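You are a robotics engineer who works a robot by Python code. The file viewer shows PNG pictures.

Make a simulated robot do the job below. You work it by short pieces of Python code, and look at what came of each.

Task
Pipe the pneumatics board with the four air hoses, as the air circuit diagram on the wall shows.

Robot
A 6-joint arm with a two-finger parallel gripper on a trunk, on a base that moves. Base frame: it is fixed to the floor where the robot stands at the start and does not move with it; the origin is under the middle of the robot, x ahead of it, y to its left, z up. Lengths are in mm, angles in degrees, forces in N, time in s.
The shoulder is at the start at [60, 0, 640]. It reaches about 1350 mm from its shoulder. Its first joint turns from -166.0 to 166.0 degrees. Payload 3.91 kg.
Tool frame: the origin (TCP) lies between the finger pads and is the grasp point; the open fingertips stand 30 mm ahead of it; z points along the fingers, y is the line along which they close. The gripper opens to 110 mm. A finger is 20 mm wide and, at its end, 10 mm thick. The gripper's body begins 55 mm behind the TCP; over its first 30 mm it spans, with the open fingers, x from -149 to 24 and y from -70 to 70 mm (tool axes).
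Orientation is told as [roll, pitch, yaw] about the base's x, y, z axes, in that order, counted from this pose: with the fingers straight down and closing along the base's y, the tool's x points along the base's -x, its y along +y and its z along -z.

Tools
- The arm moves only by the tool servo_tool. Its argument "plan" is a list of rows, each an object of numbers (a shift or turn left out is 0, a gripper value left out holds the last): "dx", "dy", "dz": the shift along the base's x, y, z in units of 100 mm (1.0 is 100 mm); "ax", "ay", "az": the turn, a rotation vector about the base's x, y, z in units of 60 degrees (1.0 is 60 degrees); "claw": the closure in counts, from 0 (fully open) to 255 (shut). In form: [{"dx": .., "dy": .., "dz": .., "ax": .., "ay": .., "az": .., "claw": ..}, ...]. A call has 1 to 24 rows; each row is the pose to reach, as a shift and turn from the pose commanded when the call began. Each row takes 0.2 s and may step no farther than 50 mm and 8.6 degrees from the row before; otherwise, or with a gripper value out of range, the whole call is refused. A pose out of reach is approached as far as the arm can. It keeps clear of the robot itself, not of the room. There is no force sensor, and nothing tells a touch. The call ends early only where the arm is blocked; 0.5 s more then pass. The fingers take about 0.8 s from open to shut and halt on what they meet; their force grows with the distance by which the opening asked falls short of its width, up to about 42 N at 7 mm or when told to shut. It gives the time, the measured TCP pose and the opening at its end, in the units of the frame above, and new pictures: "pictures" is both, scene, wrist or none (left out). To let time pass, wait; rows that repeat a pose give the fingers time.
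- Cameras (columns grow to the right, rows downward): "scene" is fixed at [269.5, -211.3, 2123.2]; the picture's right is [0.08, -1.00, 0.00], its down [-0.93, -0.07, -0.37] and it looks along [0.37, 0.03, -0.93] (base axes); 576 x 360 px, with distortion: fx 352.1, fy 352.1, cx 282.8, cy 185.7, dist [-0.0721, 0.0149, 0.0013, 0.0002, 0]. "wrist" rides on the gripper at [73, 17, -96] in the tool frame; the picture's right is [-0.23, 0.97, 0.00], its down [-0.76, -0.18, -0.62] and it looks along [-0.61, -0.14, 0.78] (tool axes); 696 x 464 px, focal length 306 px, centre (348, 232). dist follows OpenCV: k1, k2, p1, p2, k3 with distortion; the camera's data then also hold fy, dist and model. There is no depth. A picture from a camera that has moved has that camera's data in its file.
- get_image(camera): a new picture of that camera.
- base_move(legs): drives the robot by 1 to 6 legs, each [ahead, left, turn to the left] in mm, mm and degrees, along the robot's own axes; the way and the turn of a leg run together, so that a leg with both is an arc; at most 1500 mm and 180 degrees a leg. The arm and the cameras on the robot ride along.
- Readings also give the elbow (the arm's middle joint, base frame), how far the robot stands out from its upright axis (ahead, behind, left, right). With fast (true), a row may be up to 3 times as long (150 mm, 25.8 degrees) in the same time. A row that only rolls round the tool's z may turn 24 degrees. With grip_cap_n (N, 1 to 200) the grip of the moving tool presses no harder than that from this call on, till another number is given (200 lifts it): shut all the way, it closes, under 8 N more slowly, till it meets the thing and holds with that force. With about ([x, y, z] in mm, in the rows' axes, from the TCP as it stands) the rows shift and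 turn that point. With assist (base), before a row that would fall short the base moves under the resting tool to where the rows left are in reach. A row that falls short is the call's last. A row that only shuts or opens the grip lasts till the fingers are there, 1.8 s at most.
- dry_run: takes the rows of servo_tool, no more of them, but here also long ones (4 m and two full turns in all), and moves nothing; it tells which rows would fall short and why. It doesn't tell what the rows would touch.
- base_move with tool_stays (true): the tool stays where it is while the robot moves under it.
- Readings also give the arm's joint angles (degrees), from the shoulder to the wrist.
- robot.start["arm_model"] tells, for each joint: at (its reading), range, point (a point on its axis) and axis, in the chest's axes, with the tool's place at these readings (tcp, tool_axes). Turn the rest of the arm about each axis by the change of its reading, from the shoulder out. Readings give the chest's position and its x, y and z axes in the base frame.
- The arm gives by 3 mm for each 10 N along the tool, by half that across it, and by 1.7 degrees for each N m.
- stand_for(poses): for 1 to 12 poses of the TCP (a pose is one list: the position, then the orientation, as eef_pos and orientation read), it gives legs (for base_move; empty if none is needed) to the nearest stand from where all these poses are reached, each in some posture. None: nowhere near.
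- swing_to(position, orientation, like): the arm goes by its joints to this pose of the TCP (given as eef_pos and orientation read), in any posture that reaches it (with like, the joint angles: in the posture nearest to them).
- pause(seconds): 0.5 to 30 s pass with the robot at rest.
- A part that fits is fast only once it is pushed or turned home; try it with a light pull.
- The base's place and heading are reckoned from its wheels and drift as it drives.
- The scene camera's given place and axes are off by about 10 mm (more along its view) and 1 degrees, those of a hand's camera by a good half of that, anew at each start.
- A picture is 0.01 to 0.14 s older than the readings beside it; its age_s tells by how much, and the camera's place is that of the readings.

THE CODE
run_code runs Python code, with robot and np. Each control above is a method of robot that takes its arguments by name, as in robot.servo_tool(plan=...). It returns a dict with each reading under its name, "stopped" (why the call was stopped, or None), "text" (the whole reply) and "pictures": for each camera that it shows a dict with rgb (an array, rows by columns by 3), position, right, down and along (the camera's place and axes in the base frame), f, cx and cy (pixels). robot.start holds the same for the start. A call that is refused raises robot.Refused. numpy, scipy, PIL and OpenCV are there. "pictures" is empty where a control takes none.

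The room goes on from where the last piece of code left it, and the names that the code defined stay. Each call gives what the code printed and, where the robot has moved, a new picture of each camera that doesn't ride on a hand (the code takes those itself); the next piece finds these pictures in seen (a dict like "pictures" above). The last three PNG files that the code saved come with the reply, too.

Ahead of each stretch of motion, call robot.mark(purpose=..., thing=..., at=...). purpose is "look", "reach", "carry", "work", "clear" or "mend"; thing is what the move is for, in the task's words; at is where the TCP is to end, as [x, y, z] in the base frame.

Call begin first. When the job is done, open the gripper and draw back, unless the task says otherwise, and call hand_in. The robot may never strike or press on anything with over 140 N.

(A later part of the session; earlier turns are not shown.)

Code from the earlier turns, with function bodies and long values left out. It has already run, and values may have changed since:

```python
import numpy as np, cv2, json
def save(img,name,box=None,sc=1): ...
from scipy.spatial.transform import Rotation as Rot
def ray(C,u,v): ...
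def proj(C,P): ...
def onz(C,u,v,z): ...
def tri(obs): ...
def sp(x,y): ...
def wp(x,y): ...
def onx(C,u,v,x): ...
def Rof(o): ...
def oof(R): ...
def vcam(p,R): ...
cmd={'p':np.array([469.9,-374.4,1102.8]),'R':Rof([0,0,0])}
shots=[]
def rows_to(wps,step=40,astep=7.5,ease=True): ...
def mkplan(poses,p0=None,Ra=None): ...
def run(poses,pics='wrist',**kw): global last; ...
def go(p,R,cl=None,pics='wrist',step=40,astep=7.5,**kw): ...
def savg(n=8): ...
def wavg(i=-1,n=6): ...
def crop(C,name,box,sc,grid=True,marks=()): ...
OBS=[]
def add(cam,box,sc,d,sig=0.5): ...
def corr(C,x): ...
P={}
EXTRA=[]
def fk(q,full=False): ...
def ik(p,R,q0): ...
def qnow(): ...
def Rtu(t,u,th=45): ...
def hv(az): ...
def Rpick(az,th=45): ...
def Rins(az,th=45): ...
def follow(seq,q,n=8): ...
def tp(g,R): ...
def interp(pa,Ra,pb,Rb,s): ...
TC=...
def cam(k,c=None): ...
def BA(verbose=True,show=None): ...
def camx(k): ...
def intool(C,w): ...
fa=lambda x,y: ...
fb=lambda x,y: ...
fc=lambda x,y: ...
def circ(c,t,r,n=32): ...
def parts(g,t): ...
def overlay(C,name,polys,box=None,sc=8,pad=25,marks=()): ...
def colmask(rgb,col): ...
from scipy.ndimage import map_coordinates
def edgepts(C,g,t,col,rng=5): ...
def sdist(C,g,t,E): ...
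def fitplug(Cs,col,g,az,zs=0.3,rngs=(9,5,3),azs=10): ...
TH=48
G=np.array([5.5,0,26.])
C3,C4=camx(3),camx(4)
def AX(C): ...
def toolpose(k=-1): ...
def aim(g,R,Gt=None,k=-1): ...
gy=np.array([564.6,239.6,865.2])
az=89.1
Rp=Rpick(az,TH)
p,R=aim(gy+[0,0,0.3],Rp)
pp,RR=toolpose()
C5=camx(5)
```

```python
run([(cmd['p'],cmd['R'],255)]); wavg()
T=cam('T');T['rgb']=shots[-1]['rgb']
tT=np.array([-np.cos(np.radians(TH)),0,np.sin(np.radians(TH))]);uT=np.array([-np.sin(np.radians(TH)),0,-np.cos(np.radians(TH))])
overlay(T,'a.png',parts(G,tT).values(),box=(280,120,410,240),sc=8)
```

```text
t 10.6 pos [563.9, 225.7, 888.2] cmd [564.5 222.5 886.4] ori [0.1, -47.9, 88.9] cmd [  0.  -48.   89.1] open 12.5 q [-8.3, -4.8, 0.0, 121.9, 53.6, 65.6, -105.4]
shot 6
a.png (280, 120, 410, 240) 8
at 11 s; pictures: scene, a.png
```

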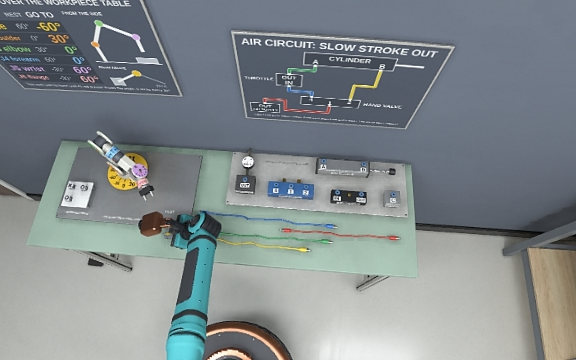

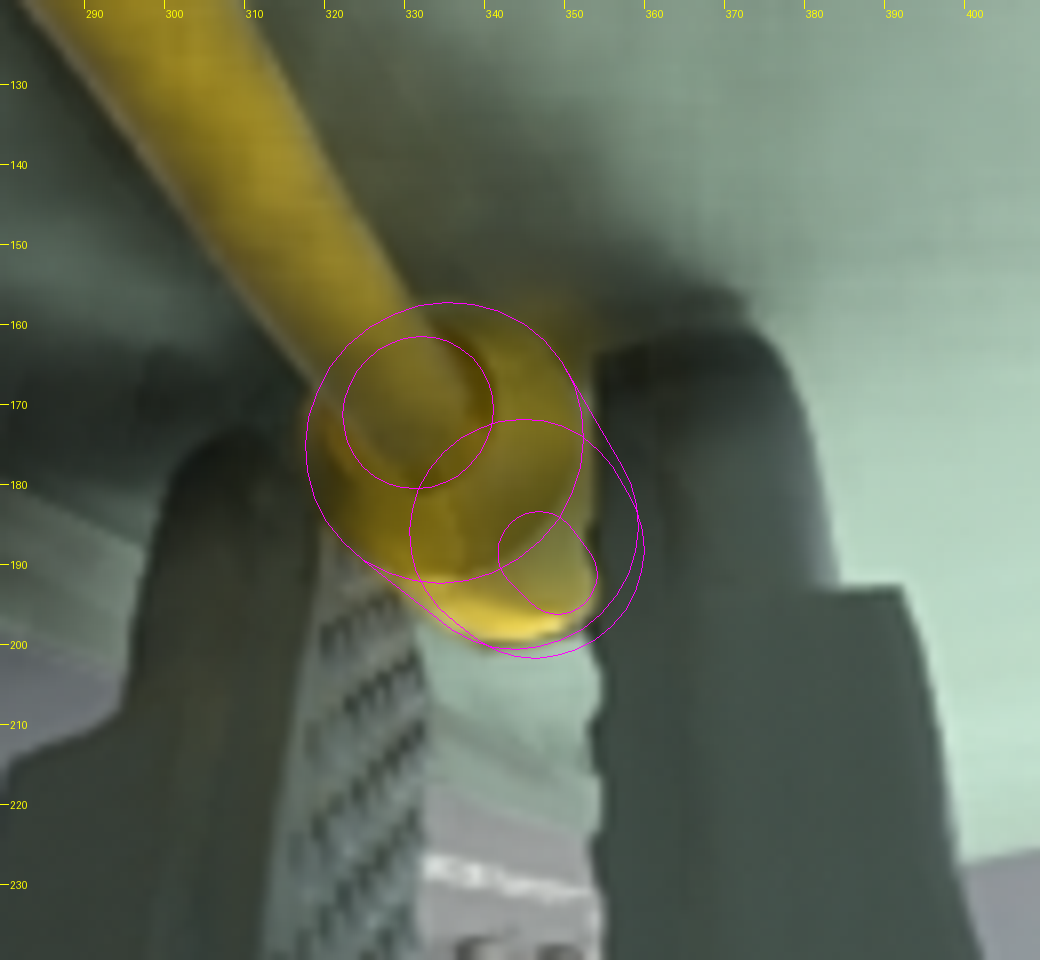

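```python
from scipy.interpolate import PchipInterpolator
from scipy.spatial.transform import Slerp
def smooth(wps,step=42,astep=7.8,claw=None,Gt=None):
    """wps: list of (g,R) for the grip point; flowing rows from the present command. claw: (fraction, value) list"""
    Gt=G if Gt is None else Gt
    gs=[cmd['p']+cmd['R']@Gt]+[np.array(w[0],float) for w in wps];Rs=[cmd['R']]+[w[1] for w in wps]
    d=[max(np.linalg.norm(gs[i+1]-gs[i])/step,np.degrees(Rot.from_matrix(Rs[i+1]@Rs[i].T).magnitude())/astep,1e-3) for i in range(len(wps))]
    s=np.r_[0,np.cumsum(d)];f=PchipInterpolator(s,np.array(gs)) if len(gs)>2 else (lambda t:gs[0]+np.outer(t/s[-1],gs[1]-gs[0]))
    sl=Slerp(s,Rot.from_matrix(Rs));t=np.linspace(0,s[-1],600);Rm=sl(t);Pp=f(t)-Rm.apply(Gt)
    dl=np.maximum(np.linalg.norm(np.diff(Pp,axis=0),axis=1)/step,np.degrees((Rm[1:]*Rm[:-1].inv()).magnitude())/astep);L=np.r_[0,np.cumsum(dl+1e-9)]
    n=int(np.ceil(L[-1]+1.0));wgt=np.ones(n);wgt[0]=.5;wgt[-1]=.5
    if n==1:wgt[0]=1
    tt=np.clip(np.interp(np.cumsum(wgt)/wgt.sum()*L[-1],L,t),0,s[-1]);Rm=sl(tt);Pp=f(tt)-Rm.apply(Gt);out=[]
    for i in range(n):
        cl=None
        for fr,v in (claw or []):
            if (i+1)/n>=fr: cl=v
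        out.append((Pp[i],Rm[i].as_matrix(),cl))
    return out
def boxpts(lo,hi,n=5): return np.array(np.meshgrid(*[np.linspace(a,b,n) for a,b in zip(lo,hi)])).reshape(3,-1).T
HAND=dict(gopro=boxpts((-149,-38,-120),(-95,50,-55),7),brk=boxpts((-95,-18,-150),(-24,18,-75)),body=boxpts((-28,-70,-130),(26,70,-55),8),cam=boxpts((50,0,-118),(88,38,-78),3),
  wrist=boxpts((-55,-55,-260),(55,55,-150),3),fing=boxpts((-10,-27,-55),(10,27,5)),tips=boxpts((-10,-20,5),(10,20,30),3))
ROOM=dict(table=((490,-650,800),(935,800,858.3)),board=((703,-626,858),(932,58,869.5)),valve=((746,-271,869),(803,-100,905.5)),thr=((743,-465,869),(790,-335,898)),cyl=((850,-470,869),(905,-275,916)),
  clamp=((742,-590,869),(800,-533,905)),supply=((735,-50,869),(805,20,911)),gauge=((838,-40,869),(890,14,910)),wall=((936,-2000,0),(1000,2000,2000)),plate=((593,173,858),(900,750,869)),toy=((600,290,869),(900,620,1200)))
for k in ('sup','v4','v1','v2','tin','tout','A','B','C'): ROOM['p'+k]=(P[k]-[9,9,12],P[k]+[9,9,0])
def check(poses,thr=14):
    res={};q=qnow();Q=[]
    for i,(p,R,_) in enumerate(poses):
        q=ik(p,R,q);Q.append(q)
        for hn,H in HAND.items():
            X=p+H@R.T
            for rn,(lo,hi) in ROOM.items():
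                dd=np.maximum(np.array(lo)-X,X-np.array(hi));d=(np.linalg.norm(np.maximum(dd,0),axis=1)+np.minimum(dd.max(1),0)).min()
                if d<thr and d<res.get((hn,rn),(1e9,))[0]: res[(hn,rn)]=(round(float(d),1),i)
    Q=np.array(Q);print(len(poses),'rows; near:',res);print('q min',Q.min(0),'max',Q.max(0),'maxstep',np.abs(np.diff(Q,axis=0)).max(0) if len(Q)>1 else '')
def sl(Ra,Rb,s): return Rot.from_rotvec(Rot.from_matrix(Rb@Ra.T).as_rotvec()*s).as_matrix()@Ra
Ri=Rins(135,TH);off=np.array([0,2.3,1.0])
hov=P['v2']+[0,0,27+25]-off
path=smooth([((578,205,925),sl(Rp,Ri,.1)),((680,10,1000),sl(Rp,Ri,.55)),((765,-190,995),sl(Rp,Ri,.95)),(hov,Ri)],step=36)
check(path);check(path+[(tp(P['v2']+[0,0,15],Ri),Ri,None)])
print(robot.dry_run(plan=mkplan(path))['text'])
```

```text
17 rows; near: {('gopro', 'toy'): (9.5, 0), ('tips', 'plate'): (8.5, 0)}
q min [  -7.7   -5.9   96.5  -32.3   42.8 -129.5] max [  12.1    3.4  120.1   50.7   77.4 -101. ] maxstep [2.1 1.  3.9 7.2 5.3 3.3]
18 rows; near: {('gopro', 'toy'): (9.5, 0), ('tips', 'plate'): (8.5, 0), ('tips', 'valve'): (11.2, 17), ('tips', 'pv2'): (1.7, 17)}
q min [  -7.7   -5.9   96.5  -34.8   39.8 -129.5] max [  12.1    4.   120.1   50.7   77.4 -101. ] maxstep [2.1 1.  3.9 7.2 5.3 3.4]
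every row is in reach
at 11 s; pictures: scene
```

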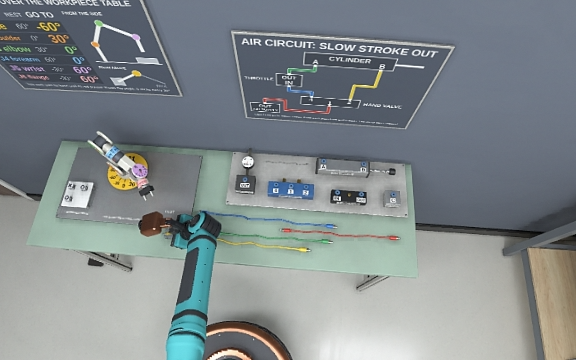

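```python
robot.mark(purpose='carry',thing='yellow air hose to hand valve port 2',at=tp(P['v2']+[0,0,17],Ri).tolist())
run(path[:14]); wavg()
def show(k=-1,name='a.png',names=('sup','v4','v1','v2','tin','tout','A','B')):
    C=camx(k%len(shots));crop(C,name,(0,0,696,360),2,grid=False,marks=[u for n,u in zip(names,proj(C,[P[n] for n in names])) if (P[n]-C['position'])@C['along']>0])
def scene(name='c.png',box=(190,140,420,280),sc=6): 
    global SS
    SS=savg(5);crop(SS,name,box,sc)
show();scene()
T=cam('T');T['rgb']=shots[-1]['rgb']
overlay(T,'b.png',parts(G,tT).values(),box=(280,120,410,240),sc=8)
```

```text
t 14.1 pos [743.6, -148.7, 1016.0] cmd [ 743.1 -151.5 1015. ] ori [-4.2, 33.2, 129.0] cmd [ -4.   33.2 128.9] open 12.5 q [6.8, 0.8, 0.0, 98.3, -23.5, 55.2, -127.8]
shot 7
b.png (280, 120, 410, 240) 8
at 14 s; pictures: scene, a.png, c.png, b.png
```

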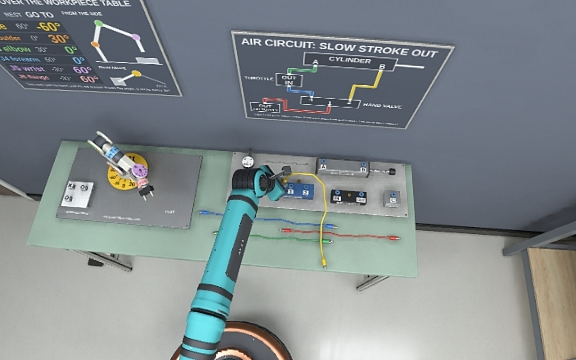

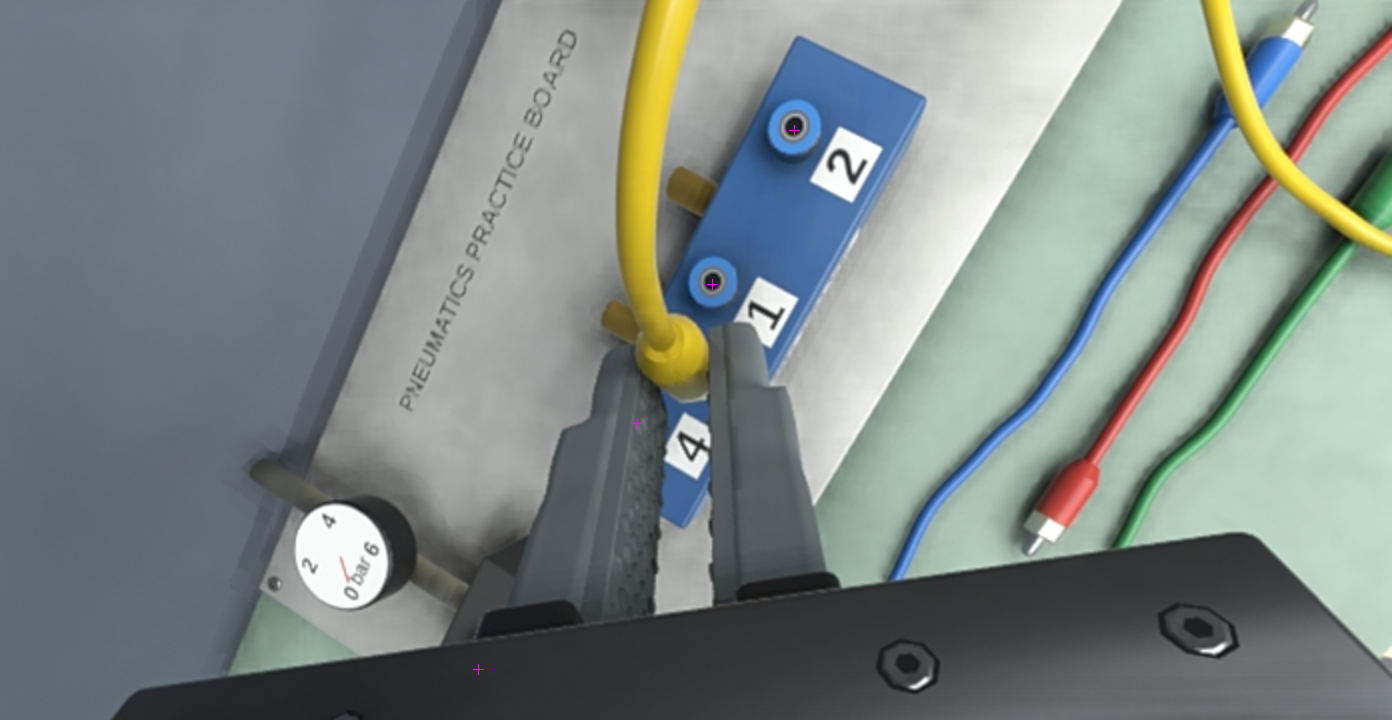

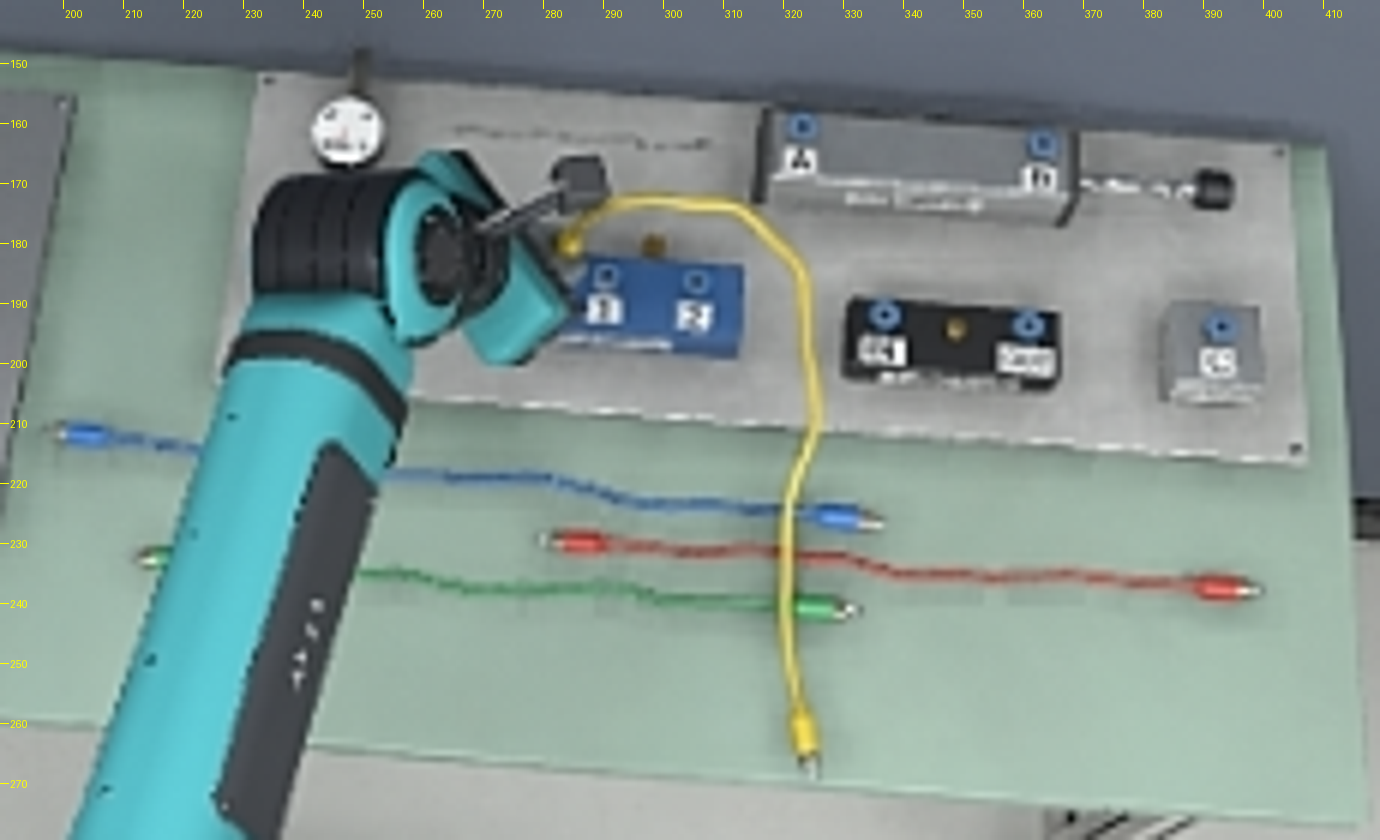

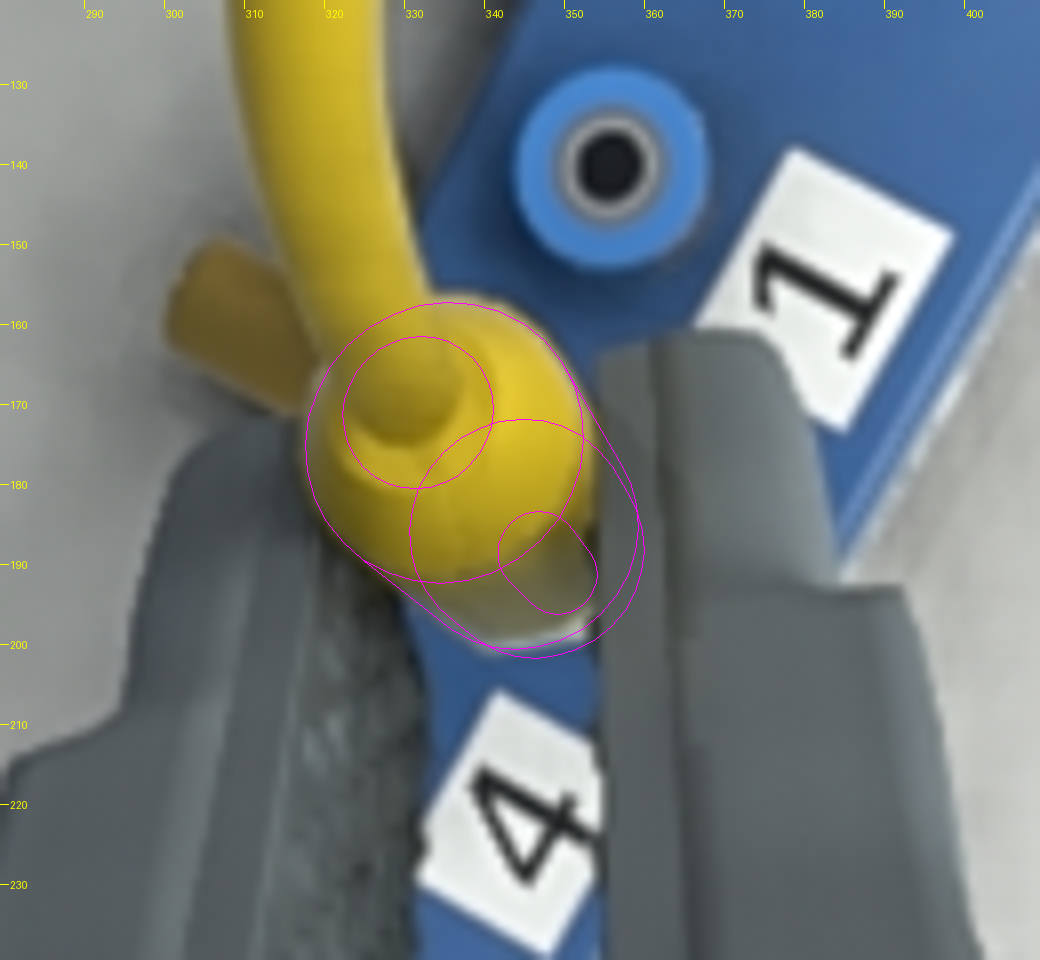

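```python
from scipy.interpolate import splprep,splev
sc_pts=np.array([(569,243),(590,215),(620,203),(690,202),(740,210),(775,240),(800,275),(808,340),(816,415),(800,470),(788,520),(785,620),(790,680),(800,715),(808,750),(813,778)])/6+[190,140]-.5
tck,_=splprep(sc_pts.T,s=0);cur=np.array(splev(np.linspace(0,1,400),tck)).T
C7=camx(7)
for u,v in [(660,335),(636,230),(645,100),(672,3),(1213,3),(1232,80),(1262,145),(1310,195),(1388,243)]:
    o,r=ray(C7,u/2-.5,v/2-.5);ds=np.arange(60,450,1.);X=o+np.outer(ds,r);U=proj(cam('S'),X);D=np.linalg.norm(U[:,None]-cur[None],axis=2).min(1)
    i=D.argmin();print((u,v),X[i],ds[i],round(D[i],2))
for z in (865,880):print(onz(cam('S'),*sc_pts[-1],z),onz(cam('S'),*sc_pts[-3],z))
print(onz(cam('S'),190+600/6,140+757/6,858),onz(cam('S'),190+1000/6,140+792/6,858))
crop(SS,'a.png',(300,235,350,280),20)
for a in (-120,-140,-160,-175):
    follow([('m',(560,-340,900),Rpick(-90,TH)),(a,(520,-348,865),Rpick(a,TH))],np.array([20,0,115,-50,60,100.]),4)
print(intool(cam('S'),shots[7])['position'])
Cs=intool(cam('S'),shots[7]);print(proj(Cs,[cam('T')['position'],TC['position']]))
crop(SS,'b.png',(255,150,305,200),20,marks=proj(Cs,[cam('T')['position'],TC['position'],G]))
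```

```text
(660, 335) [ 758.  -166.5 1022.9] 109.0 0.02
(636, 230) [ 766.1 -179.  1034.1] 101.0 0.05
(645, 100) [ 910.7 -270.8  744. ] 436.0 0.03
(672, 3) [ 778.7 -210.7 1030.4] 116.0 0.44
(1213, 3) [ 692.4 -315.8  922.3] 254.0 0.02
(1232, 80) [ 672.6 -311.3  906.6] 268.0 0.08
(1262, 145) [ 650.7 -306.5  894.6] 281.0 0.07
(1310, 195) [ 625.8 -305.7  884.3] 297.0 0.02
(1388, 243) [ 592.4 -308.5  874.8] 319.0 0.07
[ 494.9 -331.5  865. ] [ 530.9 -321.9  865. ]
[ 492.2 -330.   880. ] [ 527.8 -320.5  880. ]
[ 494.8 -209.1  858. ] [ 496.7 -443.5  858. ]
   m [ 19.   -3.6 117.2 -53.7  60.7  96.4] min q5 60.0 elbow [  68.4   -2.3 1234.9]
   -120 [ 20.5   2.5 114.5 -48.3  78.8 116.4] min q5 66.0 elbow [ 127.5  -24.6 1230.6]
   m [ 19.   -3.6 117.2 -53.7  60.7  96.4] min q5 60.0 elbow [  68.4   -2.3 1234.9]
   -140 [ 22.2   7.6 108.4 -41.1  91.  127.3] min q5 69.0 elbow [ 174.7  -46.2 1221.9]
   m [ 19.   -3.6 117.2 -53.7  60.7  96.4] min q5 60.0 elbow [  68.4   -2.3 1234.9]
   -160 [ 25.2  11.8 102.9 -32.5 101.2 138.9] min q5 73.0 elbow [ 211.   -70.5 1211. ]
   m [ 19.   -3.6 117.2 -53.7  60.7  96.4] min q5 60.0 elbow [  68.4   -2.3 1234.9]
   -175 [ 28.   14.4  99.6 -25.1 107.4 148.5] min q5 76.0 elbow [ 229.3  -89.5 1203.1]
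[  383.9   326.8 -1075.4]
[[286.  172.5]
 [286.2 170.8]]
at 14 s; pictures: a.png, b.png
```

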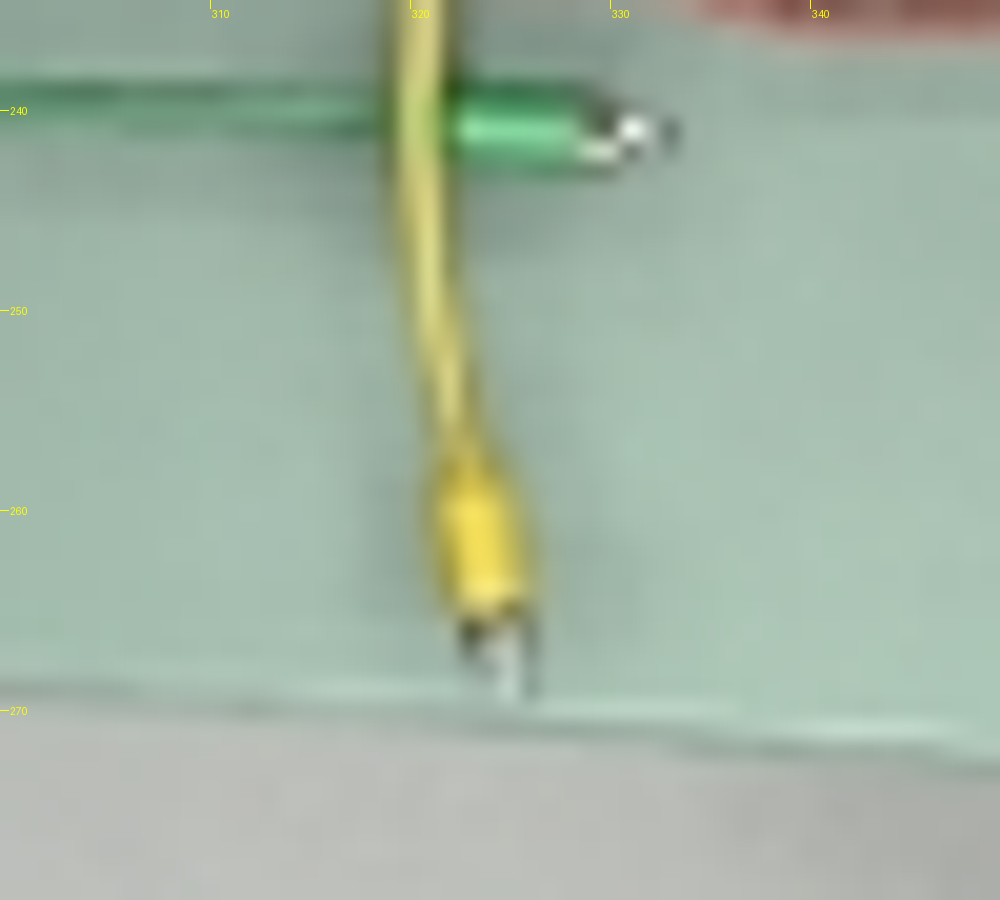

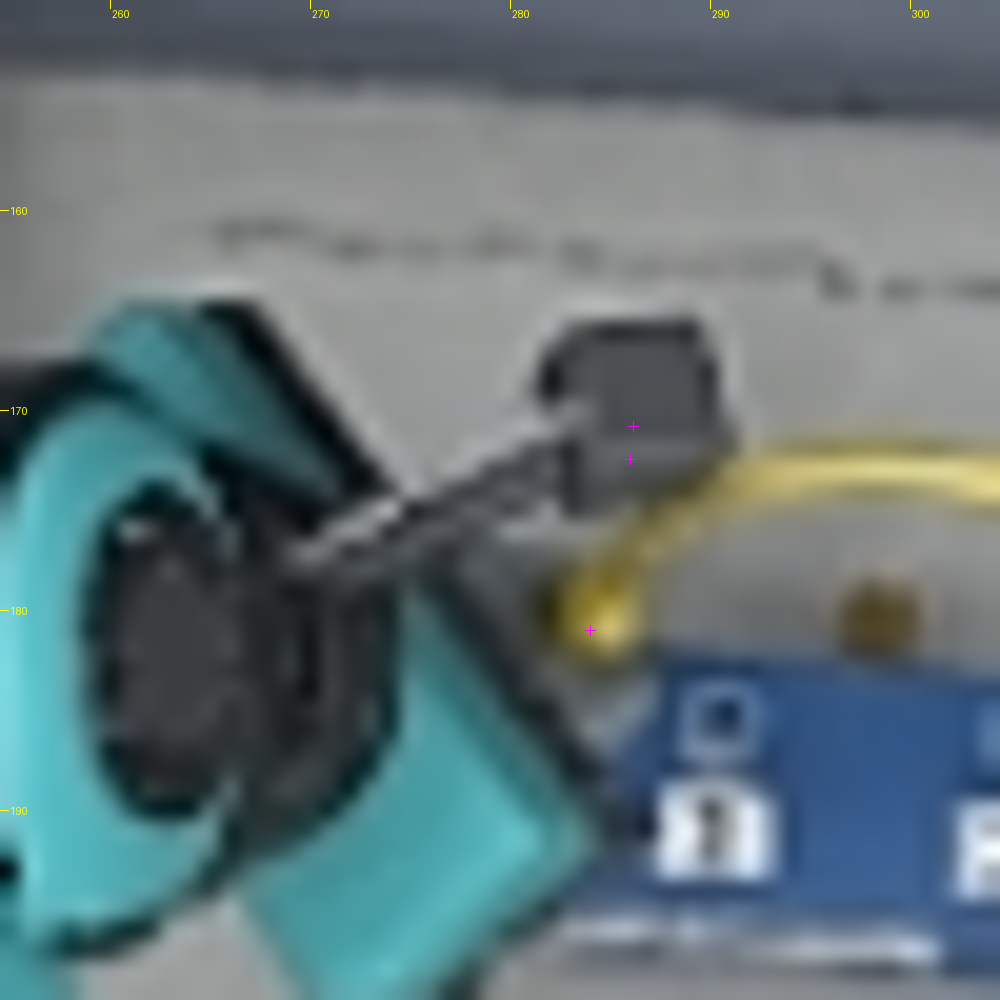

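```python
def findport(C,n,uv=None):
    """centre of the dark bore near its predicted place"""
    u0=proj(C,P[n])[0] if uv is None else np.array(uv,float);d=(P[n]-C['position'])@C['along'];s=305.8/d
    g=C['rgb'].astype(float).max(2)
    yy,xx=np.mgrid[:g.shape[0],:g.shape[1]]
    gb=cv2.GaussianBlur(g,(0,0),1.2*s);m=np.hypot(xx-u0[0],yy-u0[1])<3.5*s;i=np.argmin(np.where(m,gb,1e9));u=np.array([xx.flat[i],yy.flat[i]],float)
    for it in range(4):
        ph=np.linspace(0,2*np.pi,36,endpoint=False);k=np.arange(0,5.2*s,.1);E=[]
        for a in ph:
            v=map_coordinates(g,[u[1]+k*np.sin(a),u[0]+k*np.cos(a)],order=1);th=(v[0]+v.max())/2;j=np.argmax(v>th);E.append(u+k[j]*np.array([np.cos(a),np.sin(a)]))
        (cx,cy),axs,_=cv2.fitEllipse(np.float32(E));u=np.array([cx,cy])
    print(n,'pred',u0,'found',np.round(u,2).tolist(),'dia mm',np.round(np.array(axs)/s,1));return u
def obsport(k,ns):
    k=k%len(shots)
    for n in ns:
        u=findport(camx(k),n);OBS.append((k,n,u[0],u[1],0.3))
obsport(7,['v2','v1'])
add(7,(0,0),2,dict(gauge=(342,555),scBL=(275,583),l2=(846,165),btip=(1313,2)),0.7)
OBS.pop()
BA(show=['v2','v1','B','A','tin'])
hovR=Ri
p,R=aim(P['v2']+[0,0,27+22]+hv(135)*12,Ri)
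path=smooth([(p+R@G,R)],step=14,astep=3);check(path)
run(path);wavg();show();scene(box=(190,140,420,300))
```

```text
v2 pred [396.7  64.7] found [396.59, 62.77] dia mm [5.9 6.5]
v1 pred [355.8 142. ] found [355.76, 140.34] dia mm [5.9 6.3]
A [ 888.3 -298.9  924.5] +- [2.3 1.  1.6] [('S', 0.3), (1, 0.1), (2, 0.2)]
B [ 890.4 -449.8  924.5] +- [2.4 1.6 1.6] [(1, 0.2), ('S', 0.2)]
tin [ 772.7 -356.8  907.3] +- [1.8 1.1 1.5] [(1, 0.1), ('S', 0.1), (2, 0.1)]
v1 [ 779.5 -185.4  914.6] +- [1.  0.6 1.1] [('S', 0.1), (1, 0.2), (2, 0.1), (7, 0.0)]
v2 [ 780.5 -240.6  914.6] +- [1.  0.7 1.1] [('S', 0.2), (1, 0.3), (2, 0.2), (7, 0.0)]
rms 0.5568699299820034 S [-5.75, 6.2, 16.6, 1.25, -0.37, -0.94] W [3.27, 0.33, 7.0, -0.1, -0.42, -0.12] [0.42, 0.43, 0.51, 0.16, 0.14, 0.11]
{0: [0.09, 0.22, -0.64, -0.09, -0.02, 0.03], 1: [0.38, -0.68, -0.51, 0.1, -0.01, 0.02], 2: [-0.09, -0.26, -0.22, 0.02, -0.04, 0.05], 3: [0.05, -0.57, -0.28, 0.04, 0.04, -0.05], 4: [-0.19, 0.27, -0.12, 0.07, -0.01, 0.07], 7: [-0.01, 0.4, -0.1, -0.06, -0.02, 0.0]}
7 rows; near: {}
q min [   7.4    1.3   98.8  -32.9   42.6 -128.6] max [  11.6    2.4  102.9  -24.4   53.9 -127.9] maxstep [0.8 0.3 0.8 1.7 2.1 0.3]
t 16.4 pos [754.9, -219.1, 978.4] cmd [ 755.7 -219.9  977.5] ori [0.0, 41.9, 134.8] cmd [  0.  42. 135.] open 12.5 q [11.5, 2.0, 0.0, 103.1, -33.0, 43.0, -128.2]
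shot 8
at 17 s; pictures: scene, a.png, c.png
```

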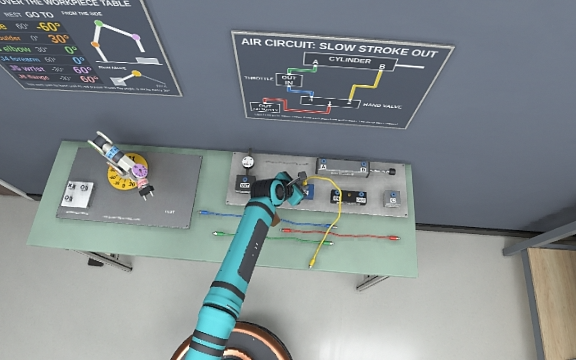

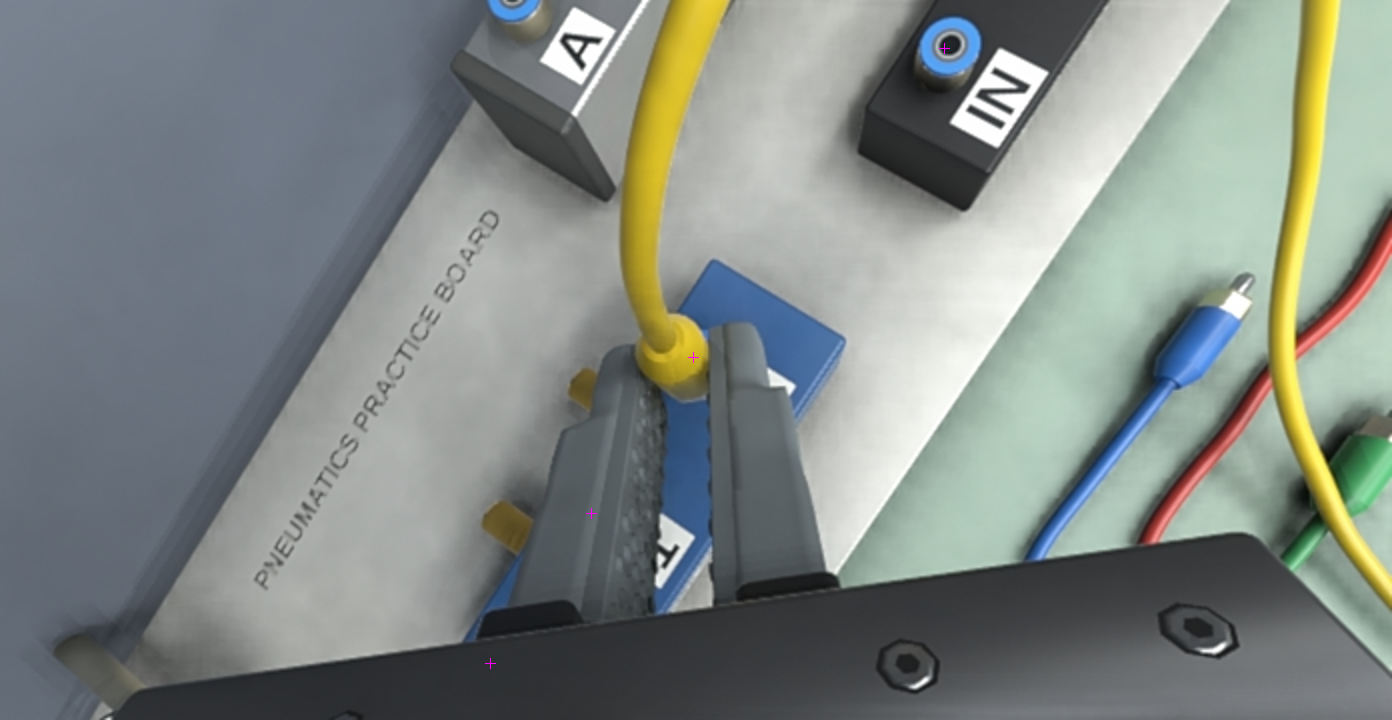

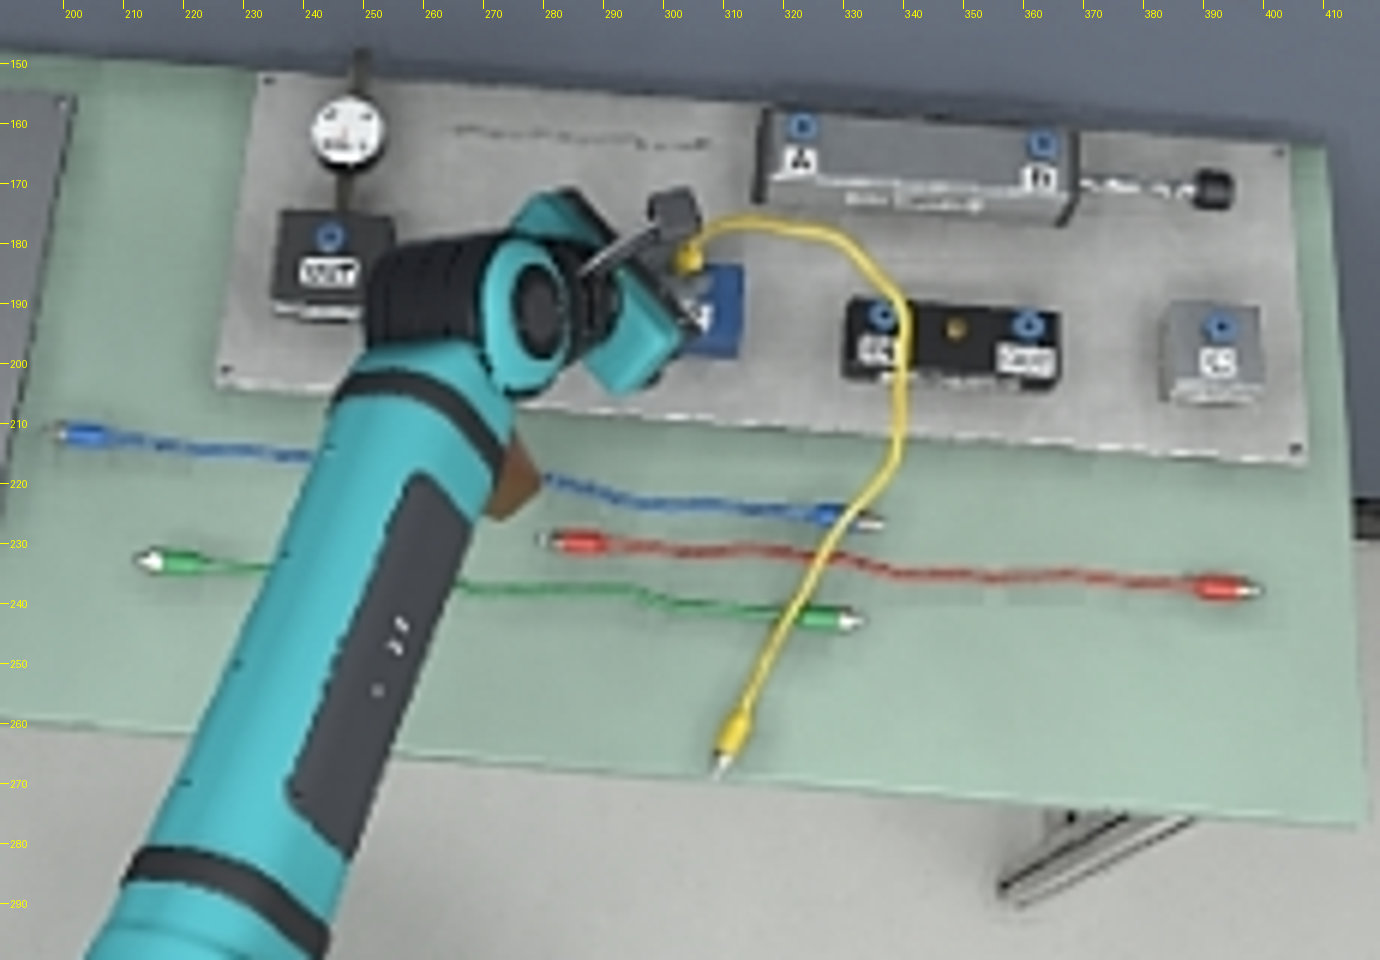

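```python
obsport(8,['tin'])
crop(shots[7],'a.png',(350,5,480,115),8);crop(shots[8],'b.png',(330,10,550,210),6)
```

```text
tin pred [471.6  23.7] found [474.58, 22.03] dia mm [5.8 6.6]
at 17 s; pictures: a.png, b.png
```

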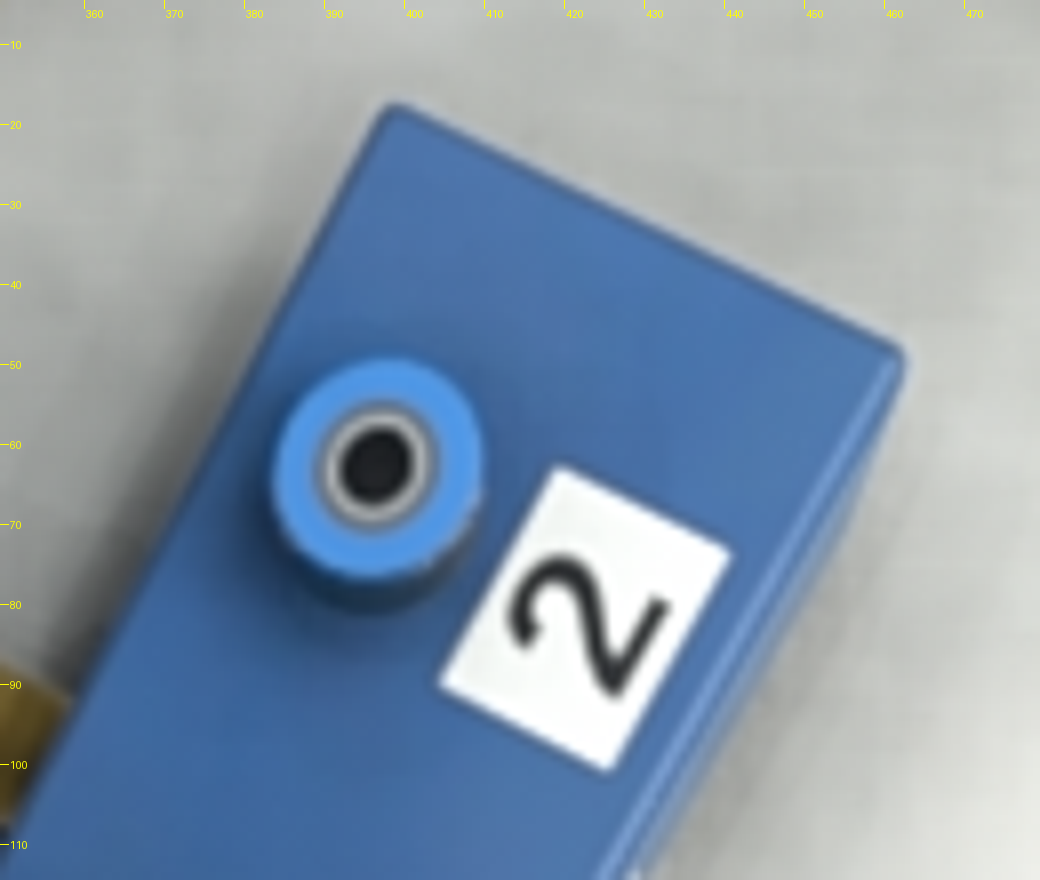

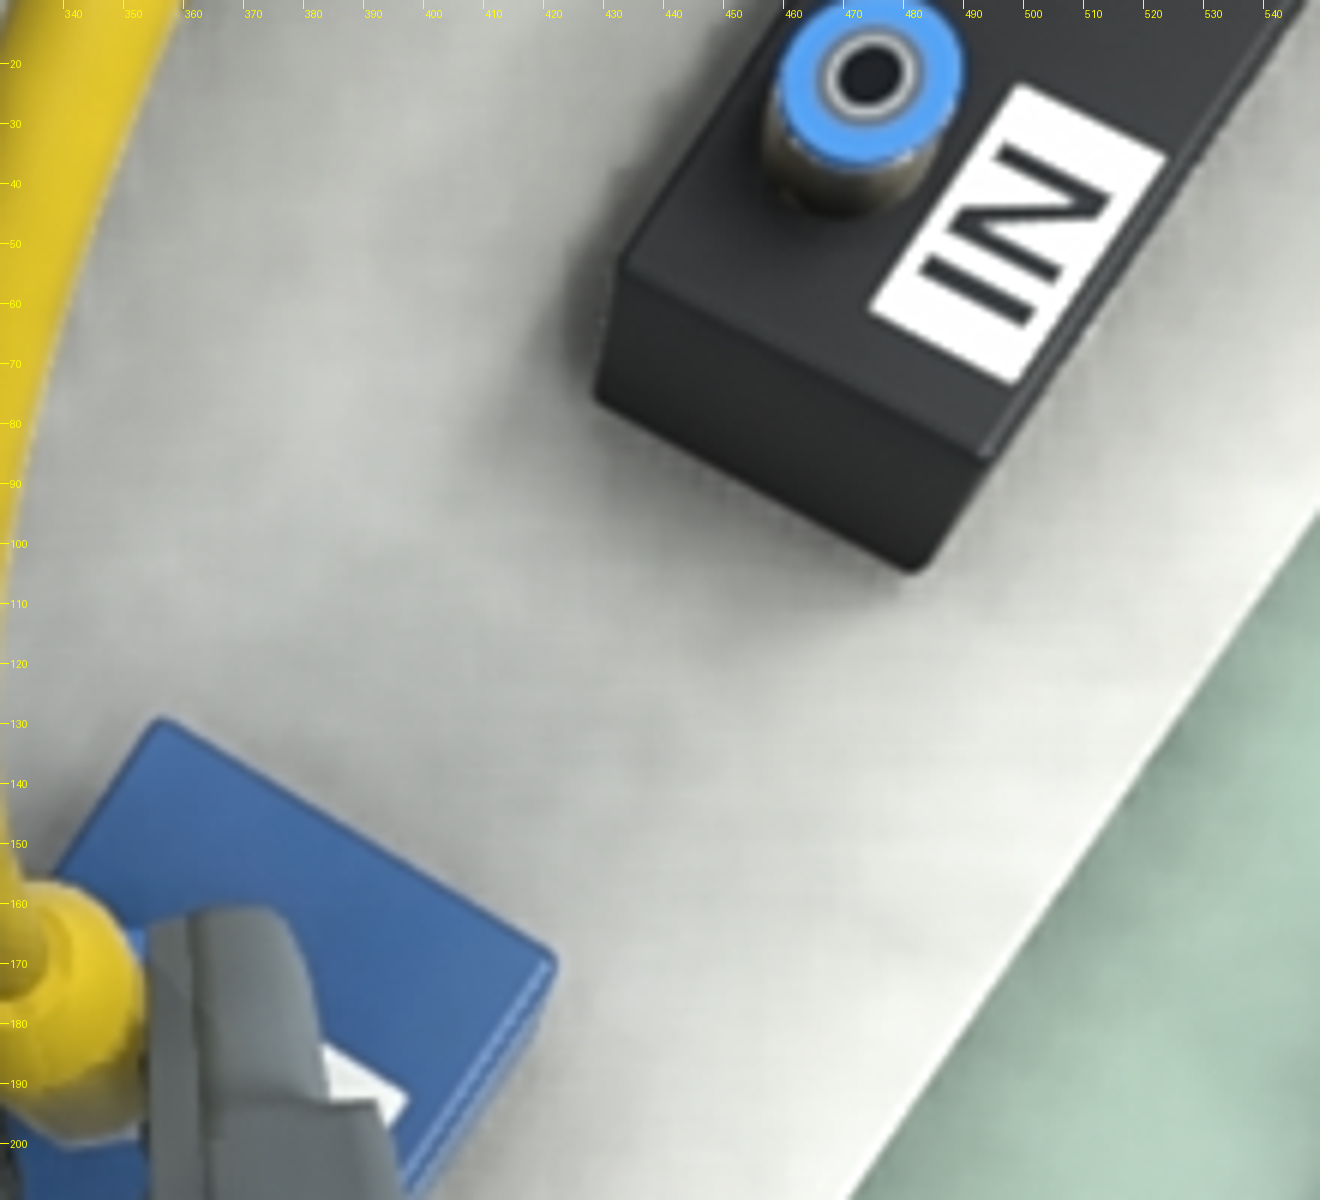

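```python
add(7,(350,5),8,dict(vbb=(393,100),vft=(907,352),l2a=(733,553),l2b=(608,773)),0.4)
add(8,(330,10),6,dict(vbb=(159,715),vft=(560,958),l2a=(409,1098),inl=(1017,234),thbb=(618,262)),0.4)
BA(show=['v2','tin','vbb','vft','l2a'])
GT=G-0.3*uT+[0,-0.3,0]
def status(n,Gt=None):
    Gt=GT if Gt is None else Gt
    p,R=toolpose();w=shots[-1]
    print('G rel port: cam',p+R@Gt-P[n],'eef',w['tcp']+w['R']@Gt-P[n],'cmd',cmd['p']+cmd['R']@Gt-P[n],'axis',np.round(R@tT,3).tolist())
def held(name='b.png',box=(270,110,430,250),Gt=None):
    T=cam('T');T['rgb']=shots[-1]['rgb'];overlay(T,name,parts(GT if Gt is None else Gt,tT).values(),box=box,sc=7)
status('v2')
p,R=aim(P['v2']+[0,0,27],Ri,GT)
run(rows_to([(p+[0,0,8],R,None)],step=10)+[(p+[0,0,z],R,None) for z in (4,1,-2,-5,-7)]);wavg();status('v2');held()
```

```text
l2a [ 752.3 -250.8  904.9] +- [0.8 0.5 0.9] [(1, 0.2), (2, 0.2), (7, 0.1), (8, 0.1)]
tin [ 772.2 -357.1  907.9] +- [0.9 0.8 1. ] [(1, 0.1), ('S', 0.1), (2, 0.0), (8, 0.0)]
v2 [ 780.1 -240.8  915. ] +- [0.8 0.6 0.9] [('S', 0.2), (1, 0.3), (2, 0.3), (7, 0.1)]
vbb [ 796.5 -269.6  904.5] +- [0.9 0.6 1.1] [(1, 0.6), (2, 0.7), (7, 0.1), (8, 0.1)]
vft [ 748.3 -271.   902.9] +- [0.8 0.9 2.3] [(7, 0.2), (8, 0.2)]
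rms 0.5583356615624652 S [-5.69, 5.89, 17.59, 1.23, -0.36, -0.92] W [3.3, 0.35, 6.9, -0.11, -0.45, -0.13] [0.41, 0.39, 0.51, 0.14, 0.13, 0.1]
{0: [0.13, 0.19, -0.65, -0.08, -0.01, 0.04], 1: [0.42, -0.61, -0.6, 0.08, -0.02, 0.02], 2: [-0.23, -0.02, -0.45, 0.02, -0.04, 0.03], 3: [0.04, -0.61, -0.28, 0.04, 0.03, -0.05], 4: [-0.26, 0.32, -0.18, 0.07, -0.02, 0.07], 7: [0.26, 0.37, -0.12, -0.05, 0.01, 0.05], 8: [-0.53, 0.13, 0.33, -0.03, -0.06, -0.03]}
G rel port: cam [-9.4  7.3 46.7] eef [-9.6  6.4 47.7] cmd [-8.7  5.7 46.9] axis [-0.003, 0.001, -1.0]
t 22.2 pos [766.0, -227.0, 954.1] cmd [ 765.1 -227.2  950.8] ori [0.1, 42.2, 134.9] cmd [  0.  42. 135.] open 12.5 q [11.9, 3.5, 0.0, 104.0, -34.7, 40.7, -126.4]
shot 9
G rel port: cam [ 1.   0.3 22.9] eef [ 1.5 -1.5 23.5] cmd [ 0.7 -1.6 20.1] axis [0.002, -0.003, -1.0]
b.png (270, 110, 430, 250) 7
at 22 s; pictures: scene, b.png
```

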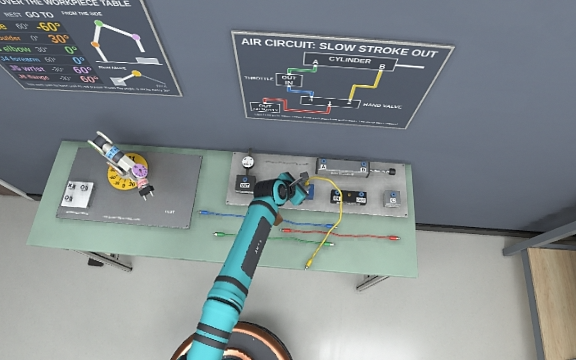

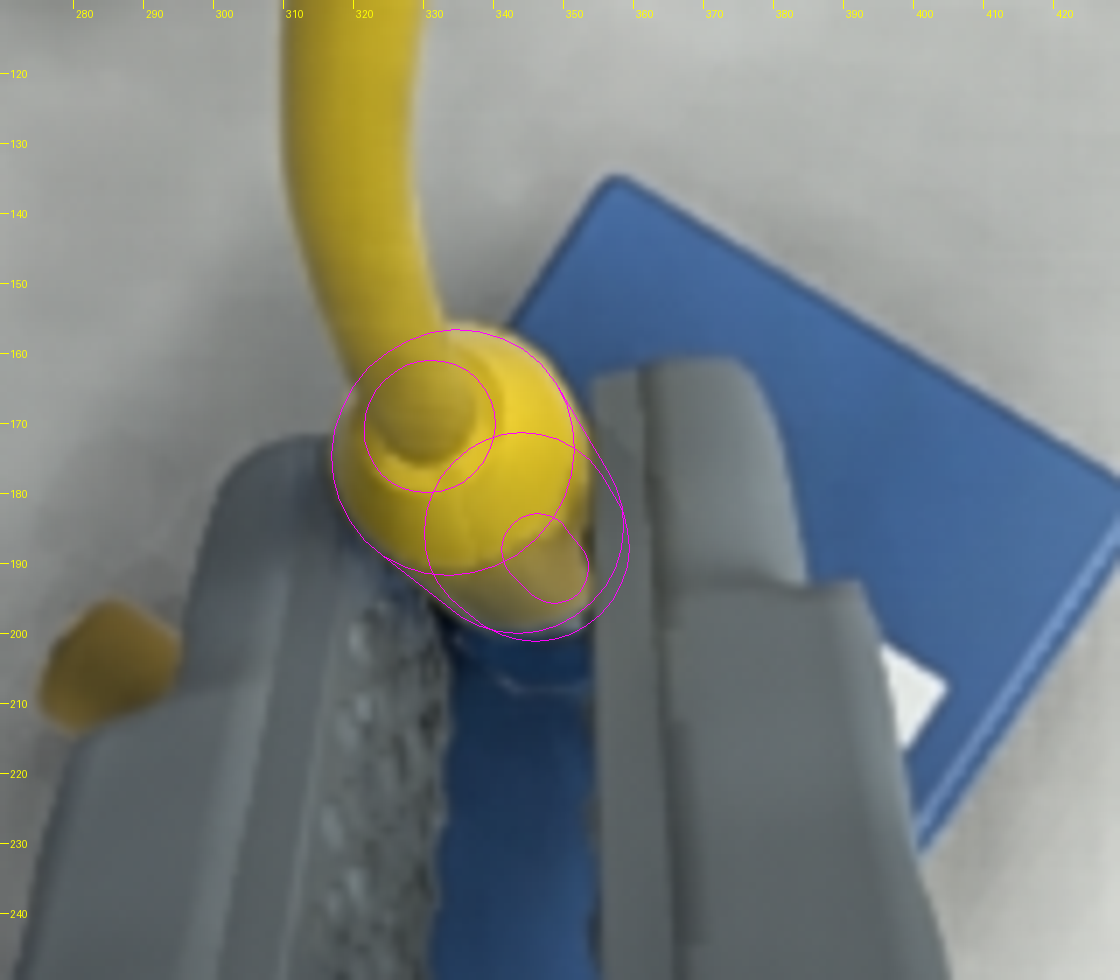

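```python
def ring(n,r=8.2,dz=0): return circ(P[n]+[0,0,dz],np.array([0,0,1.]),r)
overlay(camx(7),'c.png',[ring('v2'),ring('v2',3.1)],sc=10)
C=camx(9);crop(C,'a.png',(320,120,450,230),9,marks=proj(C,[P['vbb'],P['vft'],P['l2a']]))
p,R=toolpose()
overlay(C,'b.png',[ring('v2'),ring('v2',3.1),parts(p+R@GT,R@tT)['tip']],sc=14,pad=14)
```

```text
c.png (359, 24, 434, 101) 10
b.png (319, 160, 379, 220) 14
at 22 s; pictures: c.png, a.png, b.png
```

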